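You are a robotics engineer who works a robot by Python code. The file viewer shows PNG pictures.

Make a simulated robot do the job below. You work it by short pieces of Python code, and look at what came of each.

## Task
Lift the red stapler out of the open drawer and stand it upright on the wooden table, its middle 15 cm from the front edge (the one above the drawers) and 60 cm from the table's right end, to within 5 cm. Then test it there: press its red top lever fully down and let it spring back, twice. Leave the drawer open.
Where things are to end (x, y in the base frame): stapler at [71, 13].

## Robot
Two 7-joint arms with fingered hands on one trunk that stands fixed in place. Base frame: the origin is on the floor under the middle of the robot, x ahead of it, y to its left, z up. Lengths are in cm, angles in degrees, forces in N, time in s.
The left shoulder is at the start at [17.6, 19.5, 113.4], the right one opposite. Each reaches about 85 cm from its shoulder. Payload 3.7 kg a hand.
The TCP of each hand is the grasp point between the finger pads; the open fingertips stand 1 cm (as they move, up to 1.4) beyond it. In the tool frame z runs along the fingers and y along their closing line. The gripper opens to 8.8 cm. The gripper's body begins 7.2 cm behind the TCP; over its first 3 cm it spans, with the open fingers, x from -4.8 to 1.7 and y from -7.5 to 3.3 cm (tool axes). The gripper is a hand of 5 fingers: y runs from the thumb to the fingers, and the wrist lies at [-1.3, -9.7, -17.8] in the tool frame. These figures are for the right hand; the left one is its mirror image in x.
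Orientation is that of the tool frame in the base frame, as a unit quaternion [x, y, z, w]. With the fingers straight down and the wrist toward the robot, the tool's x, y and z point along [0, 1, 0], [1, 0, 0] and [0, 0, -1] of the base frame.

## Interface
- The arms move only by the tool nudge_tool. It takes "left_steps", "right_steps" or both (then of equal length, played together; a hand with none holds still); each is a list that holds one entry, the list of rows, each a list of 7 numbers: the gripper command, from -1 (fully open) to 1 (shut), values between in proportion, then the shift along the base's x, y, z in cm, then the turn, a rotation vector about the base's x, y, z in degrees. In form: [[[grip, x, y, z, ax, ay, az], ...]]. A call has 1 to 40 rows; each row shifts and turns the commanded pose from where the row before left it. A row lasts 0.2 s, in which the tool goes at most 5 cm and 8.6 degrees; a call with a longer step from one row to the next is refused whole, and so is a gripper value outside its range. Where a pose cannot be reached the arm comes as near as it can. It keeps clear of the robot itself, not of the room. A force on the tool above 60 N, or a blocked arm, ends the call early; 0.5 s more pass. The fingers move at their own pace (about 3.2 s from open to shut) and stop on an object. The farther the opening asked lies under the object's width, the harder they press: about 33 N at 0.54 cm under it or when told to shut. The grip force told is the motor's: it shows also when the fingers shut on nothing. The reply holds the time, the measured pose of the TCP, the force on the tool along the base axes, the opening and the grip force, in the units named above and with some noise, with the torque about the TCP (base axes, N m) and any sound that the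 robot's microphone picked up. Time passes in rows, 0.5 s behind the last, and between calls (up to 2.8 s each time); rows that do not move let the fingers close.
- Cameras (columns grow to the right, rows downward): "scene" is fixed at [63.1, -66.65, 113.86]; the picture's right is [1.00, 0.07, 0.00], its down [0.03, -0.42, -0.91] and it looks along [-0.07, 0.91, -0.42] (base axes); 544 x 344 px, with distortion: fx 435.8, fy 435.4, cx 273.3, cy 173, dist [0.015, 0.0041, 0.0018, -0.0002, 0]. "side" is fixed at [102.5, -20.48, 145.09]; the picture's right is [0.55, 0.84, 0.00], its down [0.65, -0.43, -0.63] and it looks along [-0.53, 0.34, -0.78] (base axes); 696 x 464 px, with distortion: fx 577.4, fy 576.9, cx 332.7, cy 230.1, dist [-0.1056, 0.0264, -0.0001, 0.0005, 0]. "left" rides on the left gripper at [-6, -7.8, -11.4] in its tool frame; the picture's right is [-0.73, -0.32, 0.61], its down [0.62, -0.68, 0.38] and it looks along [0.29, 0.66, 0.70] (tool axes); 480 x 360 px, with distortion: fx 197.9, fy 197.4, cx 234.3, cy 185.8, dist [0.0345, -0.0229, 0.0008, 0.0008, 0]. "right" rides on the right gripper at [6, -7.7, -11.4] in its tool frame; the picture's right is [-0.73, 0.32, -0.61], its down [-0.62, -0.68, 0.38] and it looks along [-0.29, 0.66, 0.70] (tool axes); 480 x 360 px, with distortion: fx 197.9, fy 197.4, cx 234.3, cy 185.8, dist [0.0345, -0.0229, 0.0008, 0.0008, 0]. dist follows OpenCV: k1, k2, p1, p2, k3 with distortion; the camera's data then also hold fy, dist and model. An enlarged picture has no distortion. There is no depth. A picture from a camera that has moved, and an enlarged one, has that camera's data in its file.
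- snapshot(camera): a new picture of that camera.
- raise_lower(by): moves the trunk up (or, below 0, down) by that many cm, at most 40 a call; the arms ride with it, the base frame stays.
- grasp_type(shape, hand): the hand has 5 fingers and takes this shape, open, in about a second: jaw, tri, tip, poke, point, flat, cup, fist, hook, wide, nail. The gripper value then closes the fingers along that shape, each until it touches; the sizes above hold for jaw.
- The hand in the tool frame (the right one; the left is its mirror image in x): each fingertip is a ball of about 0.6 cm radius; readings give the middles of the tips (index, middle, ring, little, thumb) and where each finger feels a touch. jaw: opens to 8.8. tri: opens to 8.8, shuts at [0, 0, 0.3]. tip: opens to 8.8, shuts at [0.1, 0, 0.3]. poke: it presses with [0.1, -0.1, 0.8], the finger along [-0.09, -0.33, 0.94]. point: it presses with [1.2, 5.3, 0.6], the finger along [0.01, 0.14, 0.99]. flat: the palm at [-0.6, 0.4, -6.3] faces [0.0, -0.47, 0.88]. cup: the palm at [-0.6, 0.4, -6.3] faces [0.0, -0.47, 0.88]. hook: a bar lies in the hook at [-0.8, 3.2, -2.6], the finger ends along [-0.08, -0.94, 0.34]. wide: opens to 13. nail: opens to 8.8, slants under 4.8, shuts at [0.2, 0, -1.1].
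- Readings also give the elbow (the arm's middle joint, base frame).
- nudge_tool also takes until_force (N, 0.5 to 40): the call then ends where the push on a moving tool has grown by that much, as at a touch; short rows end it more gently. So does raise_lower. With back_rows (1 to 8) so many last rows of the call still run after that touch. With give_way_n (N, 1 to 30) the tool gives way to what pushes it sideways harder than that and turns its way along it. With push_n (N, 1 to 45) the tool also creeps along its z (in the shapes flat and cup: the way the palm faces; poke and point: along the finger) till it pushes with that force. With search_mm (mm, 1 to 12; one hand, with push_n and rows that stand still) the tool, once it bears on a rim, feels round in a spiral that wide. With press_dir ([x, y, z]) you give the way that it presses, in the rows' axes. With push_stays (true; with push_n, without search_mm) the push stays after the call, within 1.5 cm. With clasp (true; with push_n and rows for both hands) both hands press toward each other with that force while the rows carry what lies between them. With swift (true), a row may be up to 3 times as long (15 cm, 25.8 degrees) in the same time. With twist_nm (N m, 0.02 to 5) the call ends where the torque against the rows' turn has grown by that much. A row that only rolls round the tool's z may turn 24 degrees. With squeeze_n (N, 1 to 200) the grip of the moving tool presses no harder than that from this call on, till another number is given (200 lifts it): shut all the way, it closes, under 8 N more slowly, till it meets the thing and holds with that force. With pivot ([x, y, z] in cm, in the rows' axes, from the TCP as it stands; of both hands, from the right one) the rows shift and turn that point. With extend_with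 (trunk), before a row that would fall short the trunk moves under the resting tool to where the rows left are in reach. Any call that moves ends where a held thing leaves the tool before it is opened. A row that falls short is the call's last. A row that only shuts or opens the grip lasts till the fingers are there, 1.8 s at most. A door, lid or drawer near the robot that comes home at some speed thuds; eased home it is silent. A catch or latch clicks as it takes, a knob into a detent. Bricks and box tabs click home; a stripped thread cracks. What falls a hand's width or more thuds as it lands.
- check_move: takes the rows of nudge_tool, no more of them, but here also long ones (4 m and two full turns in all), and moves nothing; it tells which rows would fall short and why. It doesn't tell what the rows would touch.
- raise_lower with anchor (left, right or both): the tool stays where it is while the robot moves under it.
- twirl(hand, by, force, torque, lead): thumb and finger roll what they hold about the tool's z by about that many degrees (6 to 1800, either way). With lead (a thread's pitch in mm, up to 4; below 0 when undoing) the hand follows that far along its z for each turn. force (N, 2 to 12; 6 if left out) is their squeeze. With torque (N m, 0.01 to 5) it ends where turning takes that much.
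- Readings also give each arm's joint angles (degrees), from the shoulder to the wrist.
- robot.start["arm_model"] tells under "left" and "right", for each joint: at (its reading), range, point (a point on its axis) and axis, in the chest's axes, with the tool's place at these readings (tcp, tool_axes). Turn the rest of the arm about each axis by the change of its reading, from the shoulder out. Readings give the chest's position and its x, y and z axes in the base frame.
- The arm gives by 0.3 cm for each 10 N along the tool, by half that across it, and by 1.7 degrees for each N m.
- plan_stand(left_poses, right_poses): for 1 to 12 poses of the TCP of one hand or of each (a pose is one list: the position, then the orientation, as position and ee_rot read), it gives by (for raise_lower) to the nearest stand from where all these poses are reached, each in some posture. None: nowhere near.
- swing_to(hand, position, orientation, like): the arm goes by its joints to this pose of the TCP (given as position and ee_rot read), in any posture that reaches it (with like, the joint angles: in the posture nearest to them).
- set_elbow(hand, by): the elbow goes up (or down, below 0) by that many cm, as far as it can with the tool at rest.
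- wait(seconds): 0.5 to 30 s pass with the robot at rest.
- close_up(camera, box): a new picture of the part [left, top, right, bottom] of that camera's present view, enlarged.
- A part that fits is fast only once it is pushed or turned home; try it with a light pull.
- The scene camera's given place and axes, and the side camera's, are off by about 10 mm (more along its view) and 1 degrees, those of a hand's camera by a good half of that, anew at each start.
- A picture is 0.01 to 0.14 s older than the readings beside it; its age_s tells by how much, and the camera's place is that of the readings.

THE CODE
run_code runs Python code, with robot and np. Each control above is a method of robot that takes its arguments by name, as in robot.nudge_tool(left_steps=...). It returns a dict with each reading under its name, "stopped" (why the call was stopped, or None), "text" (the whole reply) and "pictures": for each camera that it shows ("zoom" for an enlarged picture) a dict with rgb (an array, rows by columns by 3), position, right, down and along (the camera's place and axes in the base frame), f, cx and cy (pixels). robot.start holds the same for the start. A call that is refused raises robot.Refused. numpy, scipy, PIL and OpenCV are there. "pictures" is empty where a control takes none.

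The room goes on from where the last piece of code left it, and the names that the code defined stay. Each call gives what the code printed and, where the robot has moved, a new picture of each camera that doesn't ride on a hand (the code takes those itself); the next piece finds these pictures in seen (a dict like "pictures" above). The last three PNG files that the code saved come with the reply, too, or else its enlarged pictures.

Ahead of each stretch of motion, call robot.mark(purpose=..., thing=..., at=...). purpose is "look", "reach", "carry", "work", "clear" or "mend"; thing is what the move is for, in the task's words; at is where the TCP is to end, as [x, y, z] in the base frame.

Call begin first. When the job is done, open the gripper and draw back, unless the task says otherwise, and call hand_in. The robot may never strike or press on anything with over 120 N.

Request:
begin()

```text
The code runs in /workdir/runs/start0.
time_s: 0.0
left_position: [56.07, 22.1, 92.88]
left_ee_rot: [0.706, 0.708, 0.0, -0.001]
left_wrist_force: [0.4, 0.6, -0.2]
left_moment: [-0.02, -0.01, 0.01]
left_grip_width: 8.78
left_grasp_force: 0.1
left_shape: jaw
left_fingertips: [[-0.47, 4.95, 0.17], [0.95, 5.0, 0.31], [2.28, 5.07, 0.03], [3.63, 4.8, -1.59], [-0.02, -4.94, 0.12]]
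left_joint angles: [46.1, 30.8, -7.1, 136.9, 29.2, -111.8, 28.7]
left_elbow: [30.69, 36.1, 87.72]
right_position: [53.34, -27.07, 96.87]
right_ee_rot: [0.707, 0.707, 0.001, 0.0]
right_wrist_force: [-0.2, -0.3, -0.4]
right_moment: [0.01, 0.03, -0.02]
right_grip_width: 8.79
right_grasp_force: 0.0
right_shape: jaw
right_fingertips: [[0.5, 4.87, 0.18], [-0.92, 5.05, 0.35], [-2.22, 5.11, -0.02], [-3.59, 4.84, -1.63], [-0.02, -4.96, 0.1]]
right_joint angles: [83.9, 82.6, -53.9, 140.4, -119.9, 75.8, -121.0]
right_elbow: [24.33, -52.17, 111.27]
trunk travel left (down, up): [-15.7, 25.8]
chest position: [15.89, 0.05, 114.26]
chest axes: [[0.9038, 0.0004, -0.4278], [-0.0004, 1.0, 0.0], [0.4278, 0.0002, 0.9038]]
at 0 s; pictures: scene, side
```

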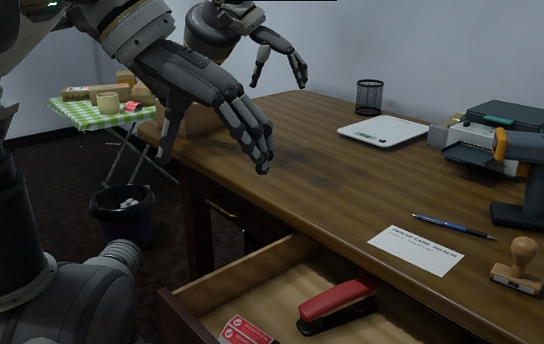

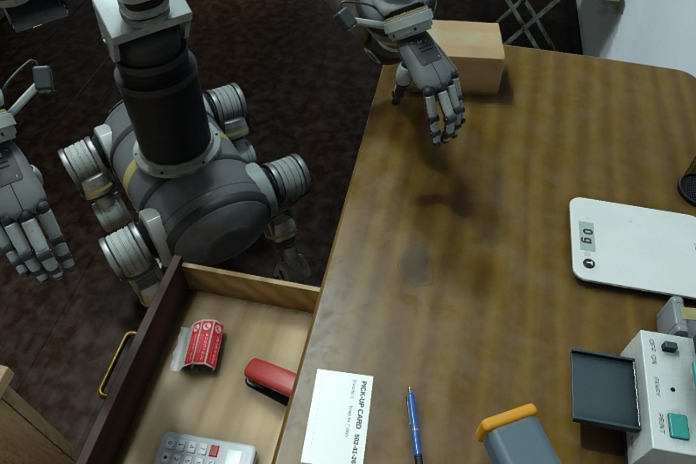

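```python
from PIL import Image
import cv2
print(robot.start.keys())
print(robot.start['arm_model'])
def save(p,name,scale=1):
    im=Image.fromarray(p['rgb'])
    if scale!=1: im=im.resize((int(im.width*scale),int(im.height*scale)),Image.LANCZOS)
    im.save(name)
z1=robot.close_up(camera='scene',box=[270,250,410,344])['pictures']['zoom']
z2=robot.close_up(camera='side',box=[200,320,340,430])['pictures']['zoom']
print({k:v for k,v in z1.items() if k!='rgb'},z1['rgb'].shape)
print({k:v for k,v in z2.items() if k!='rgb'},z2['rgb'].shape)
save(z1,'z1.png');save(z2,'z2.png')
r0=robot.snapshot(camera='right')['pictures']['right']
l0=robot.snapshot(camera='left')['pictures']['left']
print({k:v for k,v in r0.items() if k!='rgb'})
Image.fromarray(np.hstack([l0['rgb'],r0['rgb']])).resize((1920,720),Image.LANCZOS).save('h.png')
```

```text
dict_keys(['stopped', 'text', 'time_s', 'left_position', 'left_ee_rot', 'left_wrist_force', 'left_moment', 'left_grip_width', 'left_grasp_force', 'left_shape', 'left_fingertips', 'left_joint angles', 'left_elbow', 'right_position', 'right_ee_rot', 'right_wrist_force', 'right_moment', 'right_grip_width', 'right_grasp_force', 'right_shape', 'right_fingertips', 'right_joint angles', 'right_elbow', 'trunk travel left (down, up)', 'chest position', 'chest axes', 'pictures', 'arm_model'])
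{'left': {'at': [46.13, 30.81, -7.09, 136.86, 29.24, -111.8, 28.74], 'range': [[-66.0, 170.0], [-23.0, 147.0], [-147.0, 147.0], [2.0, 144.0], [-164.0, 164.0], [-115.0, 115.0], [-172.0, 172.0]], 'point': [[2.0, 12.5, 0.0], [2.0, 19.5, 0.0], [8.18, 24.61, -5.94], [24.81, 36.23, -17.79], [28.17, 32.66, -8.76], [29.2, 23.34, 9.91], [34.07, 23.34, 7.35]], 'axis': [[0.0, -1.0, 0.0], [0.693, 0.0, 0.721], [-0.6192, -0.5122, 0.5952], [0.281, -0.8523, -0.4412], [-0.0495, 0.4462, -0.8935], [-0.2229, -0.877, -0.4256], [-0.8856, -0.0003, 0.4645]], 'slides': [False, False, False, False, False, False, False], 'tcp': [45.57, 22.08, -2.02], 'tool_axes': [[-0.0005, 1.0, -0.0002], [0.9039, 0.0005, 0.4277], [0.4277, 0.0, -0.9039]]}, 'right': {'at': [83.88, 82.58, -53.92, 140.39, -119.92, 75.84, -121.04], 'range': [[-66.0, 170.0], [-23.0, 147.0], [-147.0, 147.0], [2.0, 144.0], [-164.0, 164.0], [-115.0, 115.0], [-172.0, 172.0]], 'point': [[2.0, -12.5, 0.0], [2.0, -19.5, 0.0], [3.28, -29.4, -0.14], [8.85, -52.19, 1.04], [15.5, -45.68, 5.41], [24.88, -28.33, 12.29], [29.75, -28.33, 9.74]], 'axis': [[0.0, -1.0, 0.0], [-0.1066, 0.0, -0.9943], [0.1284, -0.9916, -0.0138], [-0.4945, -0.0761, 0.8659], [0.4492, 0.8305, 0.3295], [-0.3984, 0.5163, -0.7581], [0.8853, 0.0002, -0.465]], 'slides': [False, False, False, False, False, False, False], 'tcp': [41.24, -27.07, 0.35], 'tool_axes': [[0.0001, 1.0, 0.0007], [0.9042, -0.0004, 0.4272], [0.4272, 0.0006, -0.9042]]}}
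{'position': array([ 63.1 , -66.65, 113.86]), 'right': array([0.9974, 0.0727, 0.    ]), 'down': array([ 0.0304, -0.4175, -0.9082]), 'along': array([-0.066 ,  0.9058, -0.4186]), 'f': 1608.1, 'cx': 26.4, 'cy': -283.3, 'age_s': 0.098} (346, 544, 3)
{'position': array([102.5 , -20.48, 145.09]), 'right': array([0.5474, 0.8368, 0.    ]), 'down': array([ 0.6512, -0.426 , -0.6281]), 'along': array([-0.5256,  0.3438, -0.7782]), 'f': 2337.8, 'cx': 606.9, 'cy': -365.5, 'age_s': 0.062} (460, 696, 3)
{'position': array([ 45.43, -21.15, 108.5 ]), 'right': array([ 0.3233, -0.7265,  0.6064]), 'down': array([-0.681 , -0.6235, -0.3839]), 'along': array([ 0.6571, -0.2888, -0.6963]), 'f': 197.9, 'cx': 234.3, 'cy': 185.8, 'fy': 197.4, 'dist': array([ 0.0345, -0.0229,  0.0008,  0.0008,  0.    ]), 'model': 'radial', 'age_s': 0.026}
at 0 s; pictures: z1.png, z2.png, h.png
```

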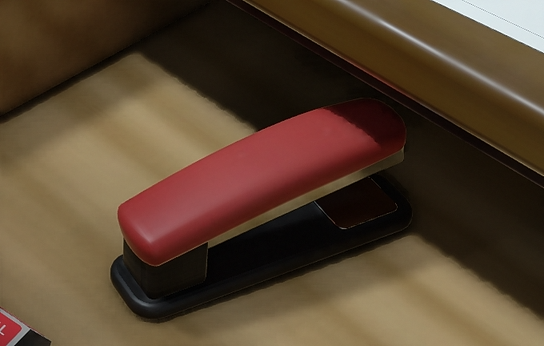

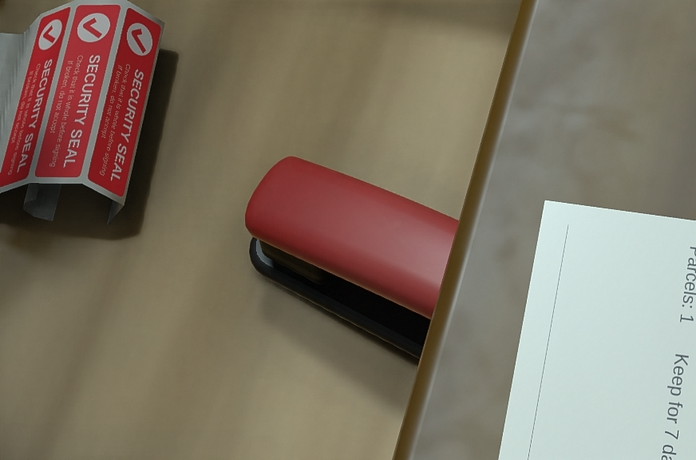

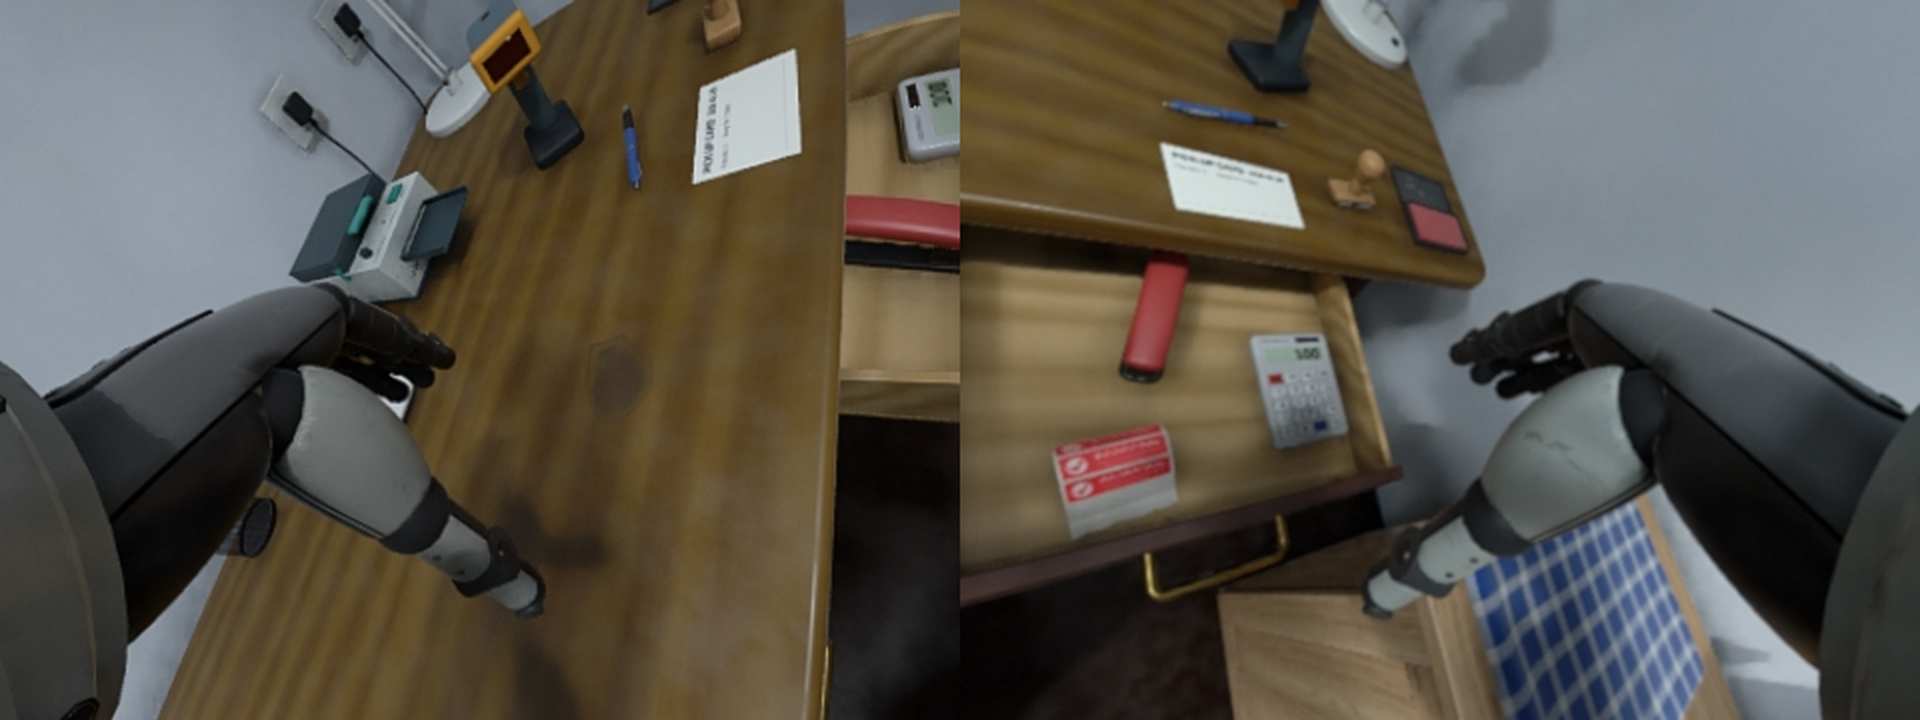

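```python
from scipy.spatial.transform import Rotation as Rot
np.set_printoptions(precision=2,suppress=True,linewidth=150)
def Kof(p): return np.array([[p['f'],0,p['cx']],[0,p.get('fy',p['f']),p['cy']],[0,0,1.]])
def Dof(p): return np.array(p.get('dist',np.zeros(5)),float)
def Rof(p): return np.array([p['right'],p['down'],p['along']],float)
def ray(p,uv):
    n=cv2.undistortPoints(np.array([[uv]],float),Kof(p),Dof(p))[0,0]
    d=Rof(p).T@np.array([n[0],n[1],1.]); return np.array(p['position'],float),d/np.linalg.norm(d)
def proj(p,X):
    X=np.atleast_2d(np.array(X,float)); Xc=(X-p['position'])@Rof(p).T
    return cv2.projectPoints(Xc,np.zeros(3),np.zeros(3),Kof(p),Dof(p))[0][:,0]
def tri(*obs):
    A=np.zeros((3,3));b=np.zeros(3);rs=[]
    for p,uv in obs:
        o,d=ray(p,uv);M=np.eye(3)-np.outer(d,d);A+=M;b+=M@o;rs.append((o,M))
    X=np.linalg.solve(A,b);return X,np.array([np.linalg.norm(M@(X-o)) for o,M in rs])
def onz(p,uv,z):
    o,d=ray(p,uv);return o+d*(z-o[2])/d[2]
sc0=robot.start['pictures']['scene'];sd0=robot.start['pictures']['side']
save(sc0,'sc.png',3);save(sd0,'sd.png',2.5)
zr=robot.close_up(camera='right',box=[30,40,270,280])['pictures']['zoom']
save(zr,'zr.png',2.5)
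print({k:v for k,v in zr.items() if k!='rgb'},zr['rgb'].shape)
```

```text
{'position': array([ 45.43, -21.15, 108.5 ]), 'right': array([ 0.32, -0.73,  0.61]), 'down': array([-0.68, -0.62, -0.38]), 'along': array([ 0.66, -0.29, -0.7 ]), 'f': 293.9, 'cx': 366.5, 'cy': 219.1, 'age_s': 0.026} (358, 480, 3)
at 0 s; pictures: sc.png, sd.png, zr.png
```

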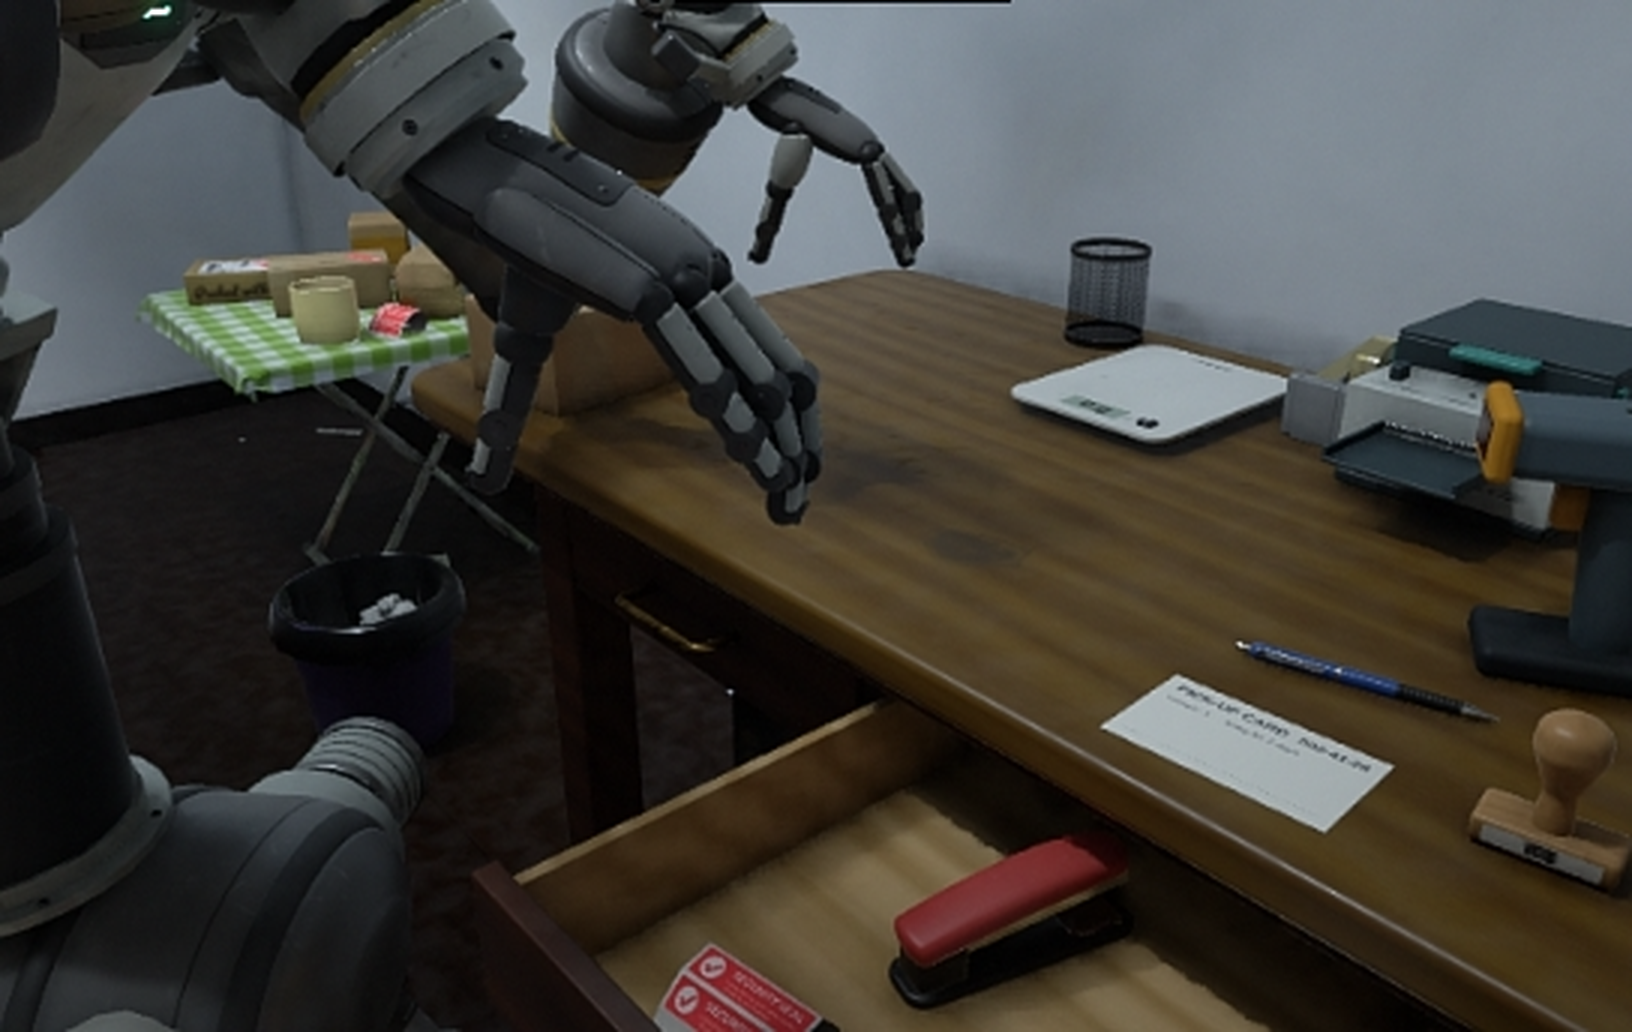

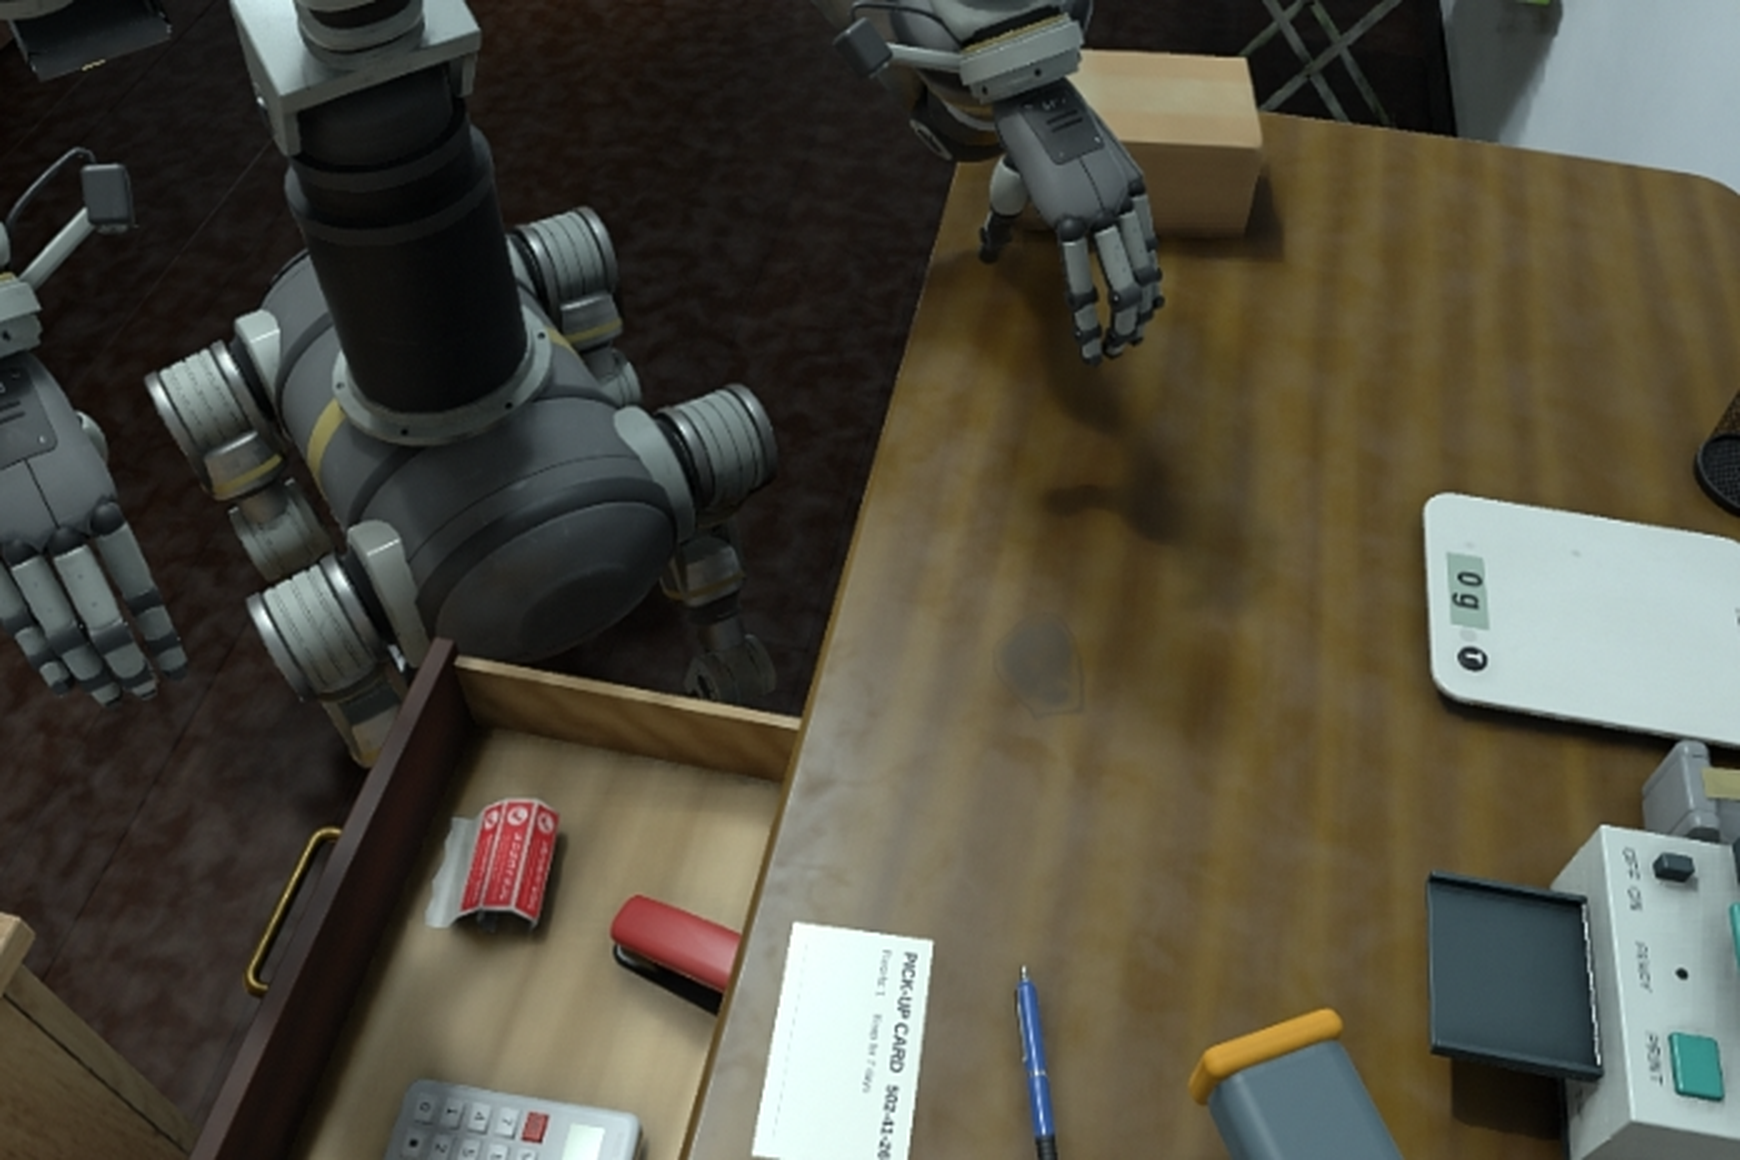

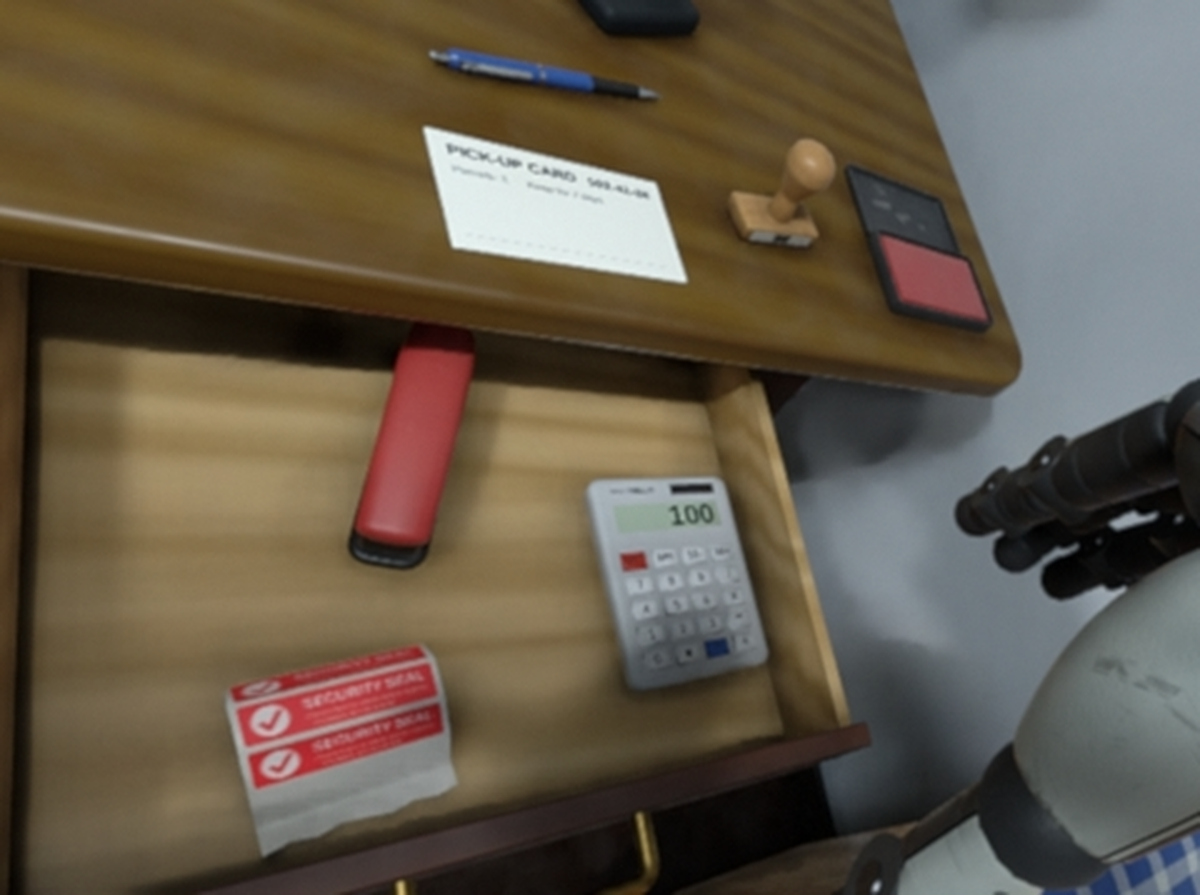

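```python
def U(uv,s): return ((uv[0]+.5)/s-.5,(uv[1]+.5)/s-.5)
pts={
'A':[('scene',sc0,U((1101,727),3)),('side',sd0,U((793,922),2.5)),('right',zr,U((452,247),2.5)),('left',l0,U((801,153),2))],
'B':[('scene',sc0,U((1174,674),3)),('side',sd0,U((933,940),2.5)),('right',zr,U((423,126),2.5)),('left',l0,U((693,184),2))],
'C':[('scene',sc0,U((1394,767),3)),('right',zr,U((655,182),2.5)),('left',l0,U((700,86),2))],
'D':[('scene',sc0,U((1325,831),3)),('side',sd0,U((753,1154),2.5)),('right',zr,U((688,282),2.5)),('left',l0,U((795,49),2))],
'pen0':[('scene',sc0,U((1236,645),3)),('side',sd0,U((1024,965),2.5)),('right',zr,U((429,54),2.5)),('left',l0,U((636,189),2))],
'pen1':[('scene',sc0,U((1499,720),3)),('right',zr,U((661,97),2.5)),('left',l0,U((626,103),2))],
'dc':[('scene',sc0,U((517,880),3)),('side',sd0,U((457,660),2.5))],
's1':[('scene',sc0,U((712,966),3)),('side',sd0,U((545,824),2.5)),('right',zr,U((262,688),2.5))],
's2':[('scene',sc0,U((686,999),3)),('side',sd0,U((516,815),2.5)),('right',zr,U((270,720),2.5))],
's3':[('side',sd0,U((491,820),2.5)),('right',zr,U((281,763),2.5))],
'red':[('side',sd0,U((535,1127),2.5)),('right',zr,U((633,560),2.5))],
'T':[('scene',sc0,U((1147,423),3)),('side',sd0,U((1472,659),2.5))],
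}
for k,v in pts.items():
    print(k,*tri(*[(p,uv) for _,p,uv in v]))
za=robot.close_up(camera='side',box=[380,70,480,150])['pictures']['zoom']
zb=robot.close_up(camera='side',box=[0,220,100,290])['pictures']['zoom']
zc=robot.close_up(camera='scene',box=[145,100,285,185])['pictures']['zoom']
zd=robot.close_up(camera='scene',box=[235,40,325,95])['pictures']['zoom']
zl=robot.close_up(camera='left',box=[330,10,480,210])['pictures']['zoom']
def stack(ps,name,s=1):
    H=max(p['rgb'].shape[0] for p in ps)
    im=np.hstack([np.pad(p['rgb'],((0,H-p['rgb'].shape[0]),(0,0),(0,0))) for p in ps])
    im=Image.fromarray(im); im.resize((int(im.width*s),int(im.height*s)),Image.LANCZOS).save(name)
stack([za,zb],'a.png');stack([zc,zd],'b.png');save(zl,'c.png',2)
```

```text
A [73.34 -4.43 73.11] [0.82 0.9  0.38 0.7 ]
B [78.35  1.32 73.22] [0.75 0.82 0.32 0.73]
C [88.6  -7.45 72.9 ] [0.5  0.25 0.73]
D [ 82.98 -12.9   73.23] [0.94 1.15 0.63 0.75]
pen0 [82.44  4.35 73.68] [0.83 0.88 0.27 0.68]
pen1 [95.47 -3.14 73.23] [0.58 0.32 0.88]
dc [ 42.05 -11.02  66.26] [0.46 0.46]
s1 [ 53.51 -11.81  61.55] [0.47 0.95 0.88]
s2 [ 52.24 -13.28  61.23] [0.79 1.28 0.98]
s3 [ 51.59 -14.74  62.22] [0.92 0.92]
red [ 71.17 -21.19  62.3 ] [0.84 0.84]
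T [82.53 38.61 75.51] [0.54 0.54]
at 0 s; pictures: a.png, b.png, c.png
```

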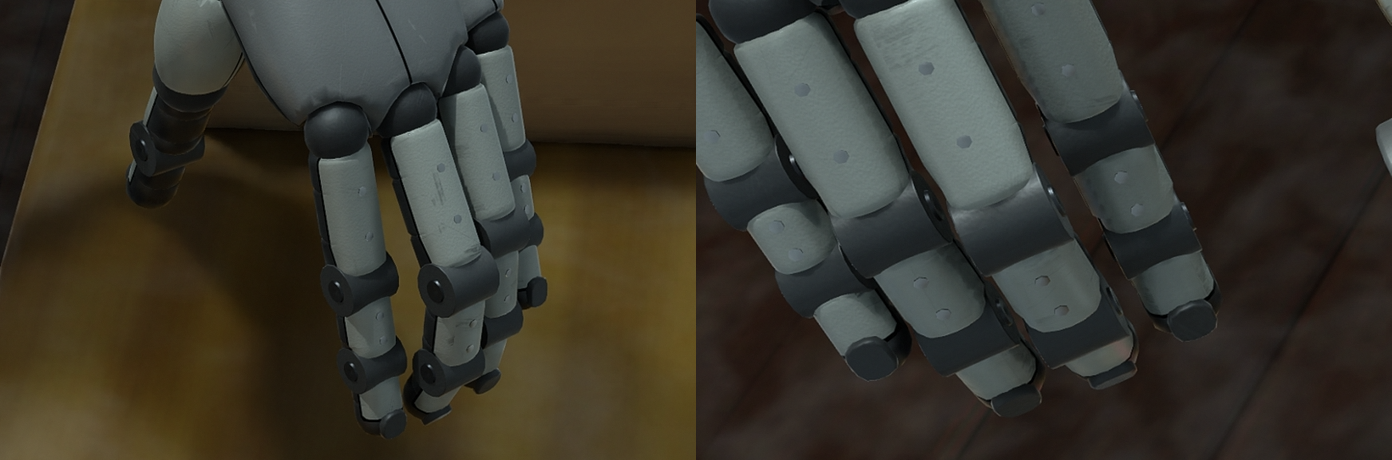

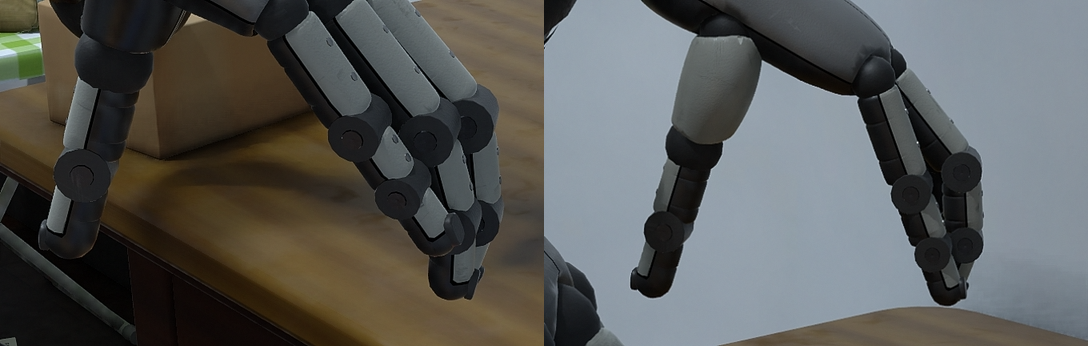

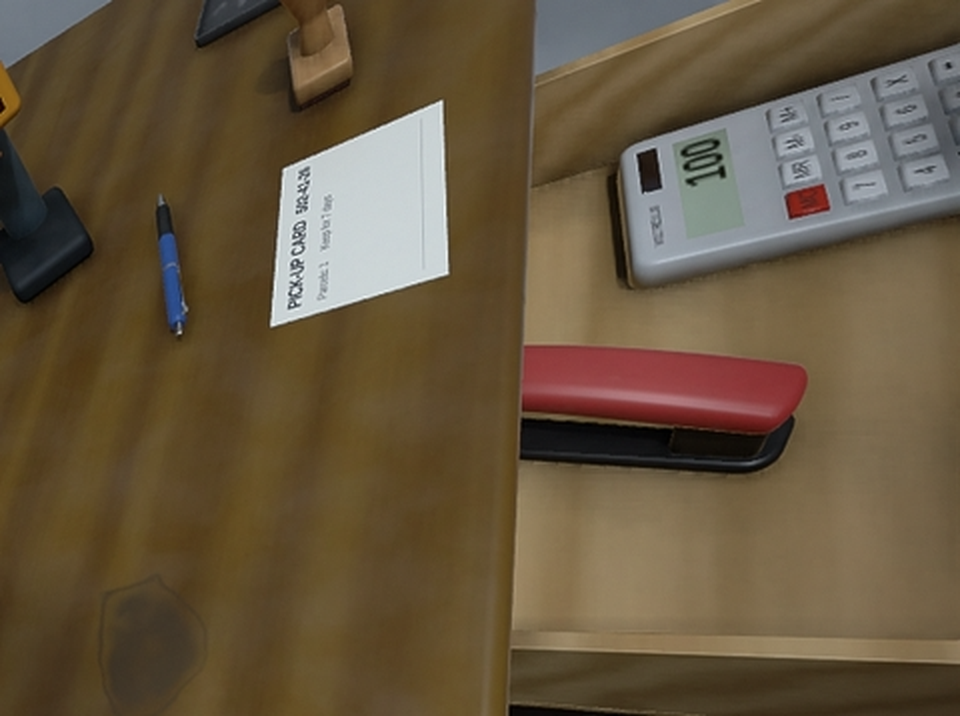

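```python
from scipy.optimize import least_squares
S=robot.start
def tips(rd,h):
    return np.array(rd[h+'_position'])+Rot.from_quat(rd[h+'_ee_rot']).apply(np.array(rd[h+'_fingertips']))
TL,TR=tips(S,'left'),tips(S,'right')
known=[('side',za,(150,187),TL[4]),('side',za,(380,417),TL[0]),
('side',zb,(489,305),TR[0]),('side',zb,(404,352),TR[1]),('side',zb,(307,381),TR[2]),('side',zb,(178,345),TR[3]),
('scene',zc,(72,235),TR[4]),('scene',zc,(437,232),TR[3]),('scene',zc,(453,277),TR[2]),
('scene',zd,(110,280),TL[4]),('scene',zd,(402,288),TL[0]),
('right',zr,U((977,514),2.5),TR[0]),('right',zr,U((1015,551),2.5),TR[1]),('right',zr,U((1062,578),2.5),TR[2]),('right',r0,U((419,601),2),TR[4]),
('left',l0,U((443,357),2),TL[0]),('left',l0,U((531,603),2),TL[4])]
for c,p,uv,X in known: print(c,uv,proj(p,X))
for k,uv in dict(A=(449,274),B=(271,326),C=(283,169),D=(443,100),pen0=(180,336),pen1=(160,193),red=(807,201)).items():
    pts[k]=[o for o in pts[k] if o[0]!='left']+[('left',zl,U(uv,2))]
cams=['scene','side','left','right']
def adj(p,d):
    q=dict(p);R=Rof(p)
    q['position']=np.array(p['position'])+R.T@d[:3]
    R2=Rot.from_rotvec(np.radians(d[3:])).as_matrix()@R
    q['right'],q['down'],q['along']=R2
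    return q
def fit():
    names=list(pts)
    X0=np.array([tri(*[(p,uv) for _,p,uv in pts[k]])[0] for k in names])
    def res(x):
        D={c:x[6*i:6*i+6] for i,c in enumerate(cams)};X=x[24:].reshape(-1,3);r=[]
        for c in cams:
            s=1 if c in('scene','side') else .55
            r+=list(D[c]/(s*np.array([.7,.7,1.2,.7,.7,.7])))
        for k,Xk in zip(names,X):
            for c,p,uv in pts[k]:
                sig={'scene':.0012,'side':.001,'left':.002,'right':.002}[c]*(3 if k[0]=='s' else 1)
                r+=list((proj(adj(p,D[c]),Xk)[0]-uv)/p['f']/sig)
        for c,p,uv,Xk in known:
            dist=np.linalg.norm(Xk-p['position'])
            r+=list((proj(adj(p,D[c]),Xk)[0]-uv)/p['f']/(.15/dist))
        zs=[X[names.index(k)][2] for k in 'ABCD']; r+=list((zs-np.mean(zs))/.03)
        return np.array(r)
    o=least_squares(res,np.r_[np.zeros(24),X0.ravel()],loss='soft_l1')
    return {c:o.x[6*i:6*i+6] for i,c in enumerate(cams)},dict(zip(names,o.x[24:].reshape(-1,3))),o
DD,XX,o=fit()
print(DD);print(XX);print(o.cost,np.abs(o.fun).max())
print(np.linalg.norm(XX['A']-XX['B']),np.linalg.norm(XX['A']-XX['D']))
```

```text
side (150, 187) [[ 91.04 175.15]]
side (380, 417) [[323.33 403.92]]
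side (489, 305) [[367.88 323.31]]
side (404, 352) [[285.72 377.21]]
side (307, 381) [[193.54 404.26]]
side (178, 345) [[ 52.73 374.53]]
scene (72, 235) [[ 43.01 236.1 ]]
scene (437, 232) [[399.58 238.66]]
scene (453, 277) [[419.39 277.9 ]]
scene (110, 280) [[ 70.65 277.07]]
scene (402, 288) [[360.1  286.87]]
right (390.5, 205.3) [[381.25 206.28]]
right (405.7, 220.1) [[396.12 219.65]]
right (424.5, 230.9) [[414.26 229.38]]
right (209.25, 300.25) [[203.15 290.26]]
left (221.25, 178.25) [[223.94 177.96]]
left (265.25, 301.25) [[267.26 293.47]]
{'scene': array([-0.52,  0.32,  1.1 , -0.37,  0.54, -0.13]), 'side': array([-0.63,  0.06, -1.05, -0.04,  0.58,  0.5 ]), 'left': array([ 0.13, -0.04,  0.03, -0.64, -0.06,  0.3 ]), 'right': array([-0.43, -0.08,  0.34,  0.1 ,  0.27,  0.31])}
{'A': array([72.58, -4.89, 73.56]), 'B': array([77.5 ,  0.87, 73.58]), 'C': array([87.12, -7.4 , 73.56]), 'D': array([ 82.17, -13.15,  73.56]), 'pen0': array([81.45,  3.89, 74.02]), 'pen1': array([93.79, -3.21, 73.96]), 'dc': array([ 42.08, -12.8 ,  67.93]), 's1': array([ 53.41, -12.66,  62.8 ]), 's2': array([ 52.08, -14.24,  62.31]), 's3': array([ 51.33, -15.54,  62.84]), 'red': array([ 70.84, -21.78,  62.09]), 'T': array([81.1 , 38.46, 75.4 ])}
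27.84103890701401 5.109813771796295
7.574801060729762 12.658190306834737
at 0 s; pictures: none, as the robot has not moved
```

```python
def cu(cam,box): return adj(robot.close_up(camera=cam,box=box)['pictures']['zoom'],DD[cam])
def snap(cam): return adj(robot.snapshot(camera=cam)['pictures'][cam],DD[cam])
q1=cu('scene',[288,272,388,340]); q2=cu('right',[65,115,135,200]); q3=cu('left',[415,85,480,150]); q4=cu('side',[220,345,320,415])
def bright(p,g=.6): 
    q=dict(p);q['rgb']=(255*(p['rgb']/255.)**g).astype(np.uint8);return q
save(bright(q1),'a.png',2.5);save(bright(q2),'b.png',2.5);stack([bright(q3),bright(q4)],'c.png',1.5)
```

```text
at 0 s; pictures: a.png, b.png, c.png
```

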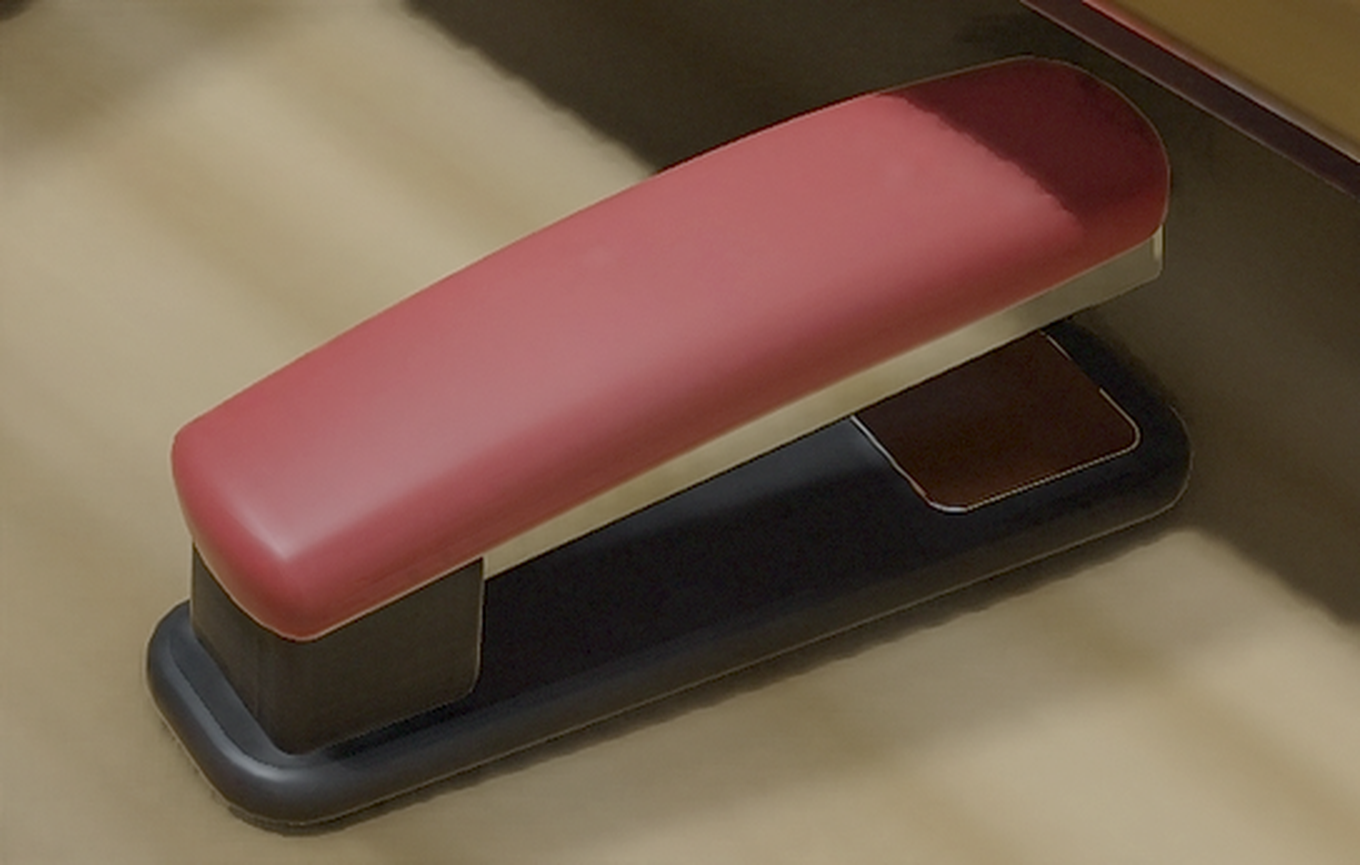

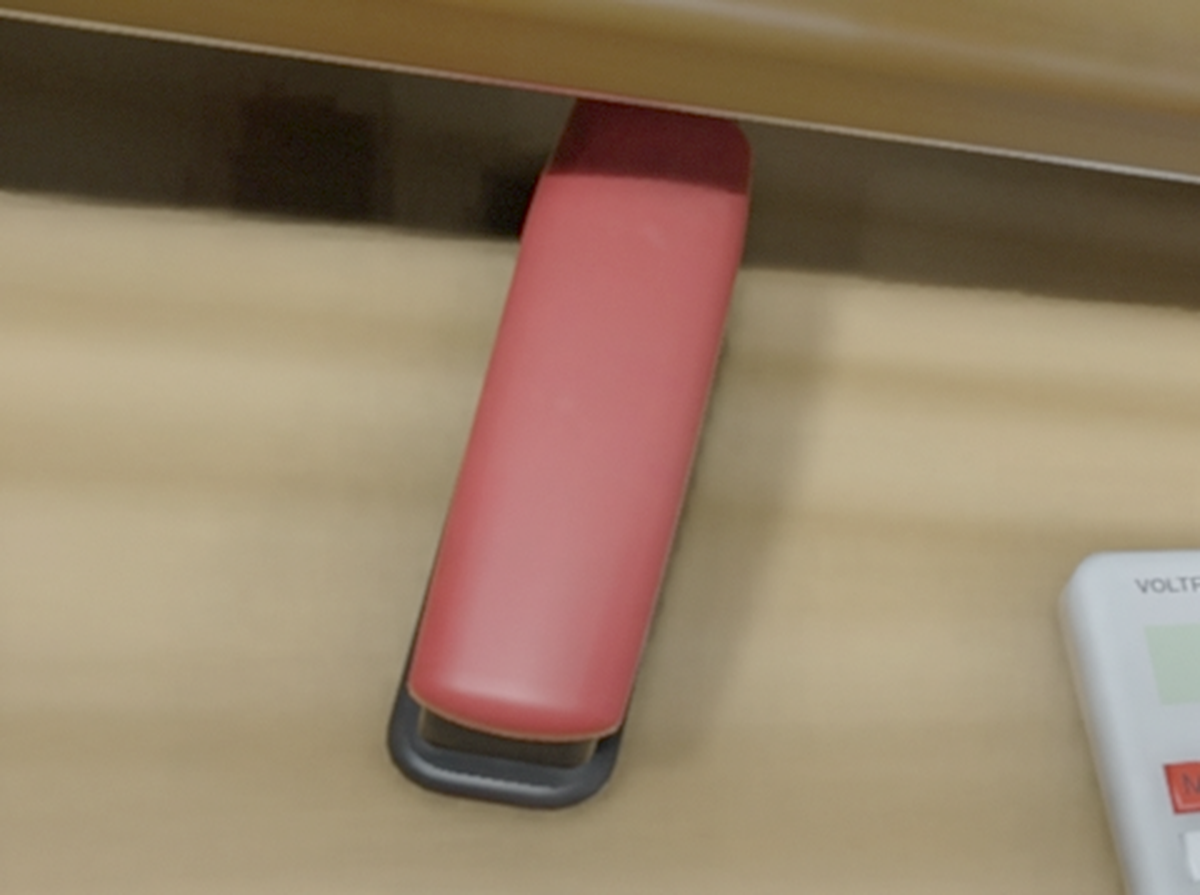

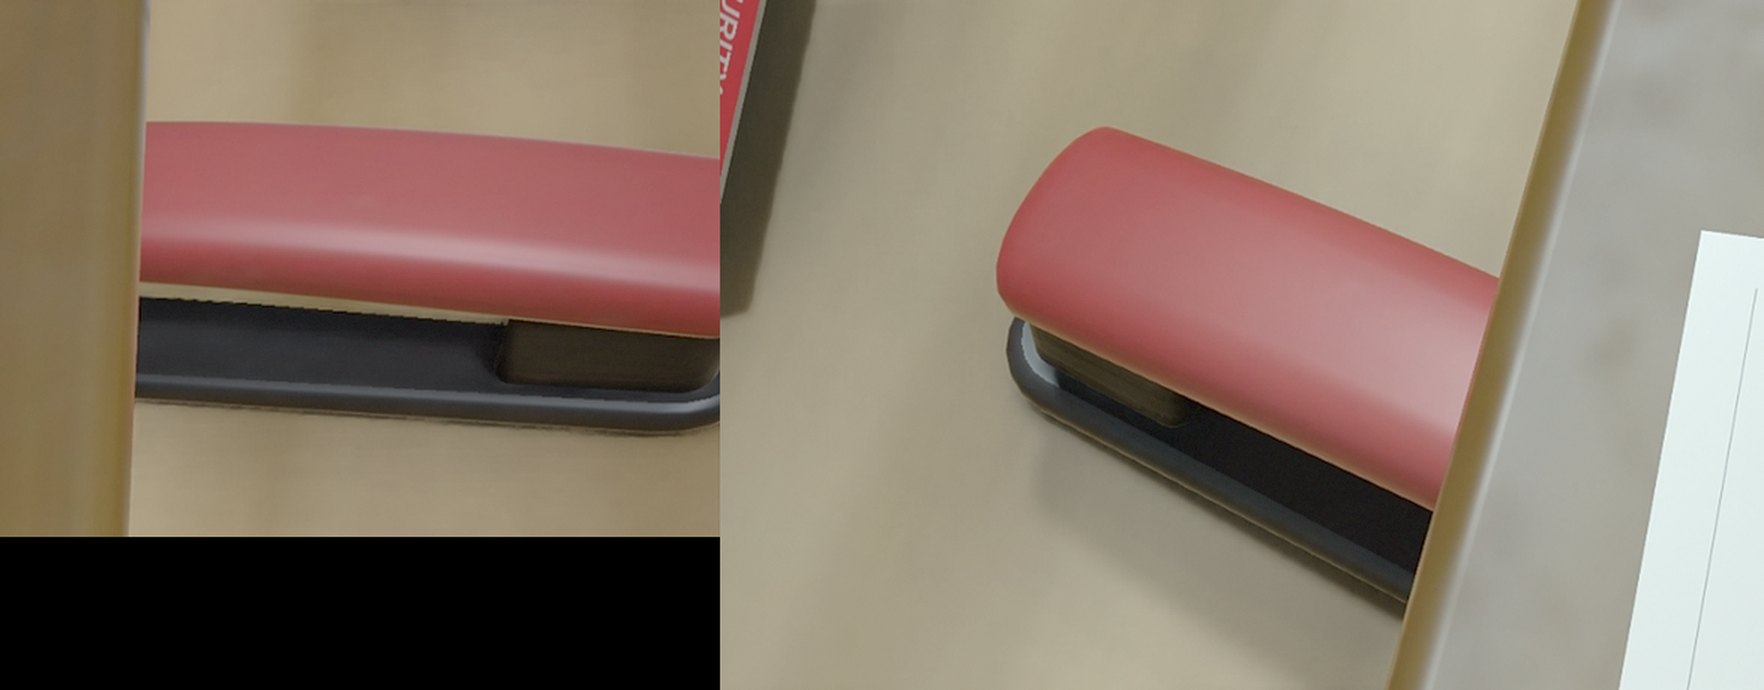

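```python
f=lambda *a: print(*tri(*a))
f((q1,U((472,692),2.5)),(q4,U((460,426),1.5)))
f((q1,U((292,752),2.5)),(q2,U((585,765),2.5)),(q4,U((322,357),1.5)))
f((q1,U((300,640),2.5)),(q2,U((617,730),2.5)),(q4,U((285,305),1.5)))
print('scuff');f((q1,U((600,258),2.5)),(q2,U((568,405),2.5)),(q3,U((365,203),1.5)))
f((q1,U((895,178),2.5)),(q2,U((610,237),2.5)))
print('base corner');f((q1,U((270,822),2.5)),(q2,U((590,800),2.5)),(q4,U((305,395),1.5)))
SC,SD,ZR,ZL=adj(sc0,DD['scene']),adj(sd0,DD['side']),adj(zr,DD['right']),adj(zl,DD['left'])
print('drawer floor corner');f((SC,U((578,955),3)),(SD,U((475,724),2.5)))
for zf in (59.5,60,60.5):
    print(zf,'near edge',[onz(q1,U(u,2.5),zf)[:2] for u in [(340,820),(1160,520)]],[onz(q4,U(u,1.5),zf)[:2] for u in [(330,415),(685,605)]],'far edge',[onz(q3,U(u,1.5),zf)[:2] for u in [(680,431),(136,400)]],'rear',[onz(q2,U(u,2.5),zf)[:2] for u in [(440,792),(550,808)]])
# table edge
for p,us,s in [(SD,[(955,165),(850,550),(682,1155)],2.5),(ZL,[(535,10),(508,710)],2)]:
    print([onz(p,U(u,s),72.5)[:2] for u in us])
for z in (69,70,71): print(z,[onz(ZR,U(u,2.5),z)[:2] for u in [(0,262),(500,334),(960,393)]],[onz(SC,U(u,3),z)[:2] for u in [(880,685),(1540,1030)]])
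print([onz(ZR,U(u,2.5),73.3)[:2] for u in [(890,0),(1015,340)]])
```

```text
[ 65.71 -10.93  60.97] [0.04 0.04]
[ 63.45 -12.34  61.1 ] [0.1  0.09 0.09]
[ 63.46 -12.69  63.35] [0.03 0.06 0.05]
scuff
[67.17 -8.23 65.75] [0.04 0.06 0.03]
[71.   -6.05 65.42] [0.18 0.18]
base corner
[ 63.3  -12.71  60.14] [0.24 0.11 0.22]
drawer floor corner
[ 44.98 -13.55  64.01] [0.28 0.28]
59.5 near edge [array([ 64.04, -11.72]), array([75.19, -5.43])] [array([ 63.78, -12.49]), array([69.75, -9.14])] far edge [array([ 62.13, -10.31]), array([69.47, -5.96])] rear [array([ 61.98, -10.74]), array([ 62.91, -12.31])]
60 near edge [array([ 64.02, -12.22]), array([75.07, -5.99])] [array([ 64.01, -12.54]), array([69.94, -9.21])] far edge [array([ 61.98, -10.02]), array([69.24, -5.72])] rear [array([ 61.81, -10.84]), array([ 62.73, -12.4 ])]
60.5 near edge [array([ 64.01, -12.73]), array([74.96, -6.56])] [array([ 64.23, -12.59]), array([70.13, -9.28])] far edge [array([61.83, -9.72]), array([69.  , -5.47])] rear [array([ 61.64, -10.95]), array([ 62.56, -12.49])]
[array([19.9 , 43.52]), array([51.35, 12.44]), array([ 80.02, -16.08])]
[array([ 83.77, -19.7 ]), array([55.63,  8.2 ])]
69 [array([60.73,  4.86]), array([73.43, -8.  ]), array([100.22, -33.99])] [array([60.26,  5.98]), array([ 90.02, -20.3 ])]
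70 [array([60.34,  4.2 ]), array([72.72, -8.33]), array([ 98.82, -33.66])] [array([60.31,  4.35]), array([ 89.4 , -21.33])]
71 [array([59.95,  3.54]), array([72.01, -8.66]), array([ 97.42, -33.32])] [array([60.36,  2.72]), array([ 88.78, -22.36])]
[array([136.61,  -4.4 ]), array([106.12, -34.82])]
at 0 s; pictures: none, as the robot has not moved
```

```python
hd=np.radians(29.7);O=np.array([62.15,-11.7,0]);u=np.array([np.cos(hd),np.sin(hd),0]);v=np.array([-np.sin(hd),np.cos(hd),0]);ez=np.array([0,0,1.])
B=np.array([u,v,ez])
def onpl(p,uv,P,n):
    o,d=ray(p,uv);return o+d*((P-o)@n)/(d@n)
L=lambda X:B@(np.array(X)-O)
for X in [[65.71,-10.93,60.97],[63.45,-12.34,61.1],[63.46,-12.69,63.35],[67.17,-8.23,65.75],[64.01,-12.5,60.25],[75,-6.27,60.25],[61.9,-9.87,60.25],[69.1,-5.6,60.25]]: print(L(X))
print('cap lower edge',[L(onpl(q1,U(a,2.5),O-1.7*v,v)) for a in [(330,632),(485,555),(700,445),(900,350),(1140,243)]])
print('cap lower edge L',[L(onpl(q3,U(a,1.5),O+1.7*v,v)) for a in [(700,336),(510,316),(300,292),(142,281)]])
print('cap lower edge side',[L(onpl(q4,U(a,1.5),O-1.7*v,v)) for a in [(310,322),(500,415),(710,510)]])
print('mag lower edge',[L(onpl(q1,U(a,2.5),O-1.2*v,v)) for a in [(487,578),(850,416),(1160,275)]])
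print('top',[L(onpl(q1,U(a,2.5),O+1.0*v,v)) for a in [(190,422),(450,272),(660,172),(880,93),(1030,57)]])
print('top L',[L(onpl(q3,U(a,1.5),O-1.0*v,v)) for a in [(715,157),(450,133),(150,122)]])
print('cap width',[L(onz(q2,U(a,2.5),64.5)) for a in [(412,680),(622,720),(478,400),(700,440),(540,180),(748,200)]])
print('base nose',L(onz(q1,U((1160,380),2.5),60.8)),L(onz(q1,U((1192,460),2.5),60.5)))
n=np.array([1,1,0])/2**.5;t=np.array([1,-1,0])/2**.5
E=63.9/2**.5
T=lambda X:np.array([np.array(X)@n-E,np.array(X)@t,X[2]])
q5=cu('side',[160,305,245,385]);q6=cu('right',[35,195,120,275]);q7=cu('scene',[270,215,400,300])
stack([bright(q5),bright(q6)],'a.png',1.5);save(bright(q7,.5),'b.png',2.5)
for back in (1,2,3,4): print('rail',back,T(onpl(q1,U((1200,108),2.5),n*(E+back),n)))
```

```text
[ 3.47 -1.09 60.97]
[ 0.81 -1.2  61.1 ]
[ 0.65 -1.51 63.35]
[ 6.08  0.53 65.75]
[ 1.22 -1.62 60.25]
[13.85 -1.65 60.25]
[ 0.69  1.71 60.25]
[ 9.06  1.86 60.25]
cap lower edge [array([ 0.92, -1.7 , 63.54]), array([ 3.12, -1.7 , 63.9 ]), array([ 6.24, -1.7 , 64.46]), array([ 9.24, -1.7 , 64.87]), array([12.96, -1.7 , 65.27])]
cap lower edge L [array([ 1.02,  1.7 , 63.39]), array([ 3.53,  1.7 , 63.8 ]), array([ 6.62,  1.7 , 64.37]), array([ 9.18,  1.7 , 64.6 ])]
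cap lower edge side [array([ 1.38, -1.7 , 63.85]), array([ 4.95, -1.7 , 64.11]), array([ 8.81, -1.7 , 64.72])]
mag lower edge [array([ 3.5 , -1.2 , 62.96]), array([ 8.92, -1.2 , 63.52]), array([13.79, -1.2 , 64.07])]
top [array([ 0.39,  1.  , 64.9 ]), array([ 4.13,  1.  , 65.93]), array([ 7.25,  1.  , 66.43]), array([10.65,  1.  , 66.55]), array([13.07,  1.  , 66.33])]
top L [array([ 1.79, -1.  , 65.08]), array([ 5.33, -1.  , 65.9 ]), array([ 9.93, -1.  , 66.45])]
cap width [array([ 0.38,  1.68, 64.5 ]), array([ 0.35, -1.56, 64.5 ]), array([ 6.39,  1.88, 64.5 ]), array([ 6.74, -1.77, 64.5 ]), array([11.76,  1.9 , 64.5 ]), array([12.84, -1.63, 64.5 ])]
base nose [15.13  0.09 60.8 ] [14.78 -1.12 60.5 ]
rail 1 [ 1.   58.95 69.23]
rail 2 [ 2.   58.29 68.32]
rail 3 [ 3.   57.64 67.42]
rail 4 [ 4.   56.98 66.51]
at 0 s; pictures: a.png, b.png
```

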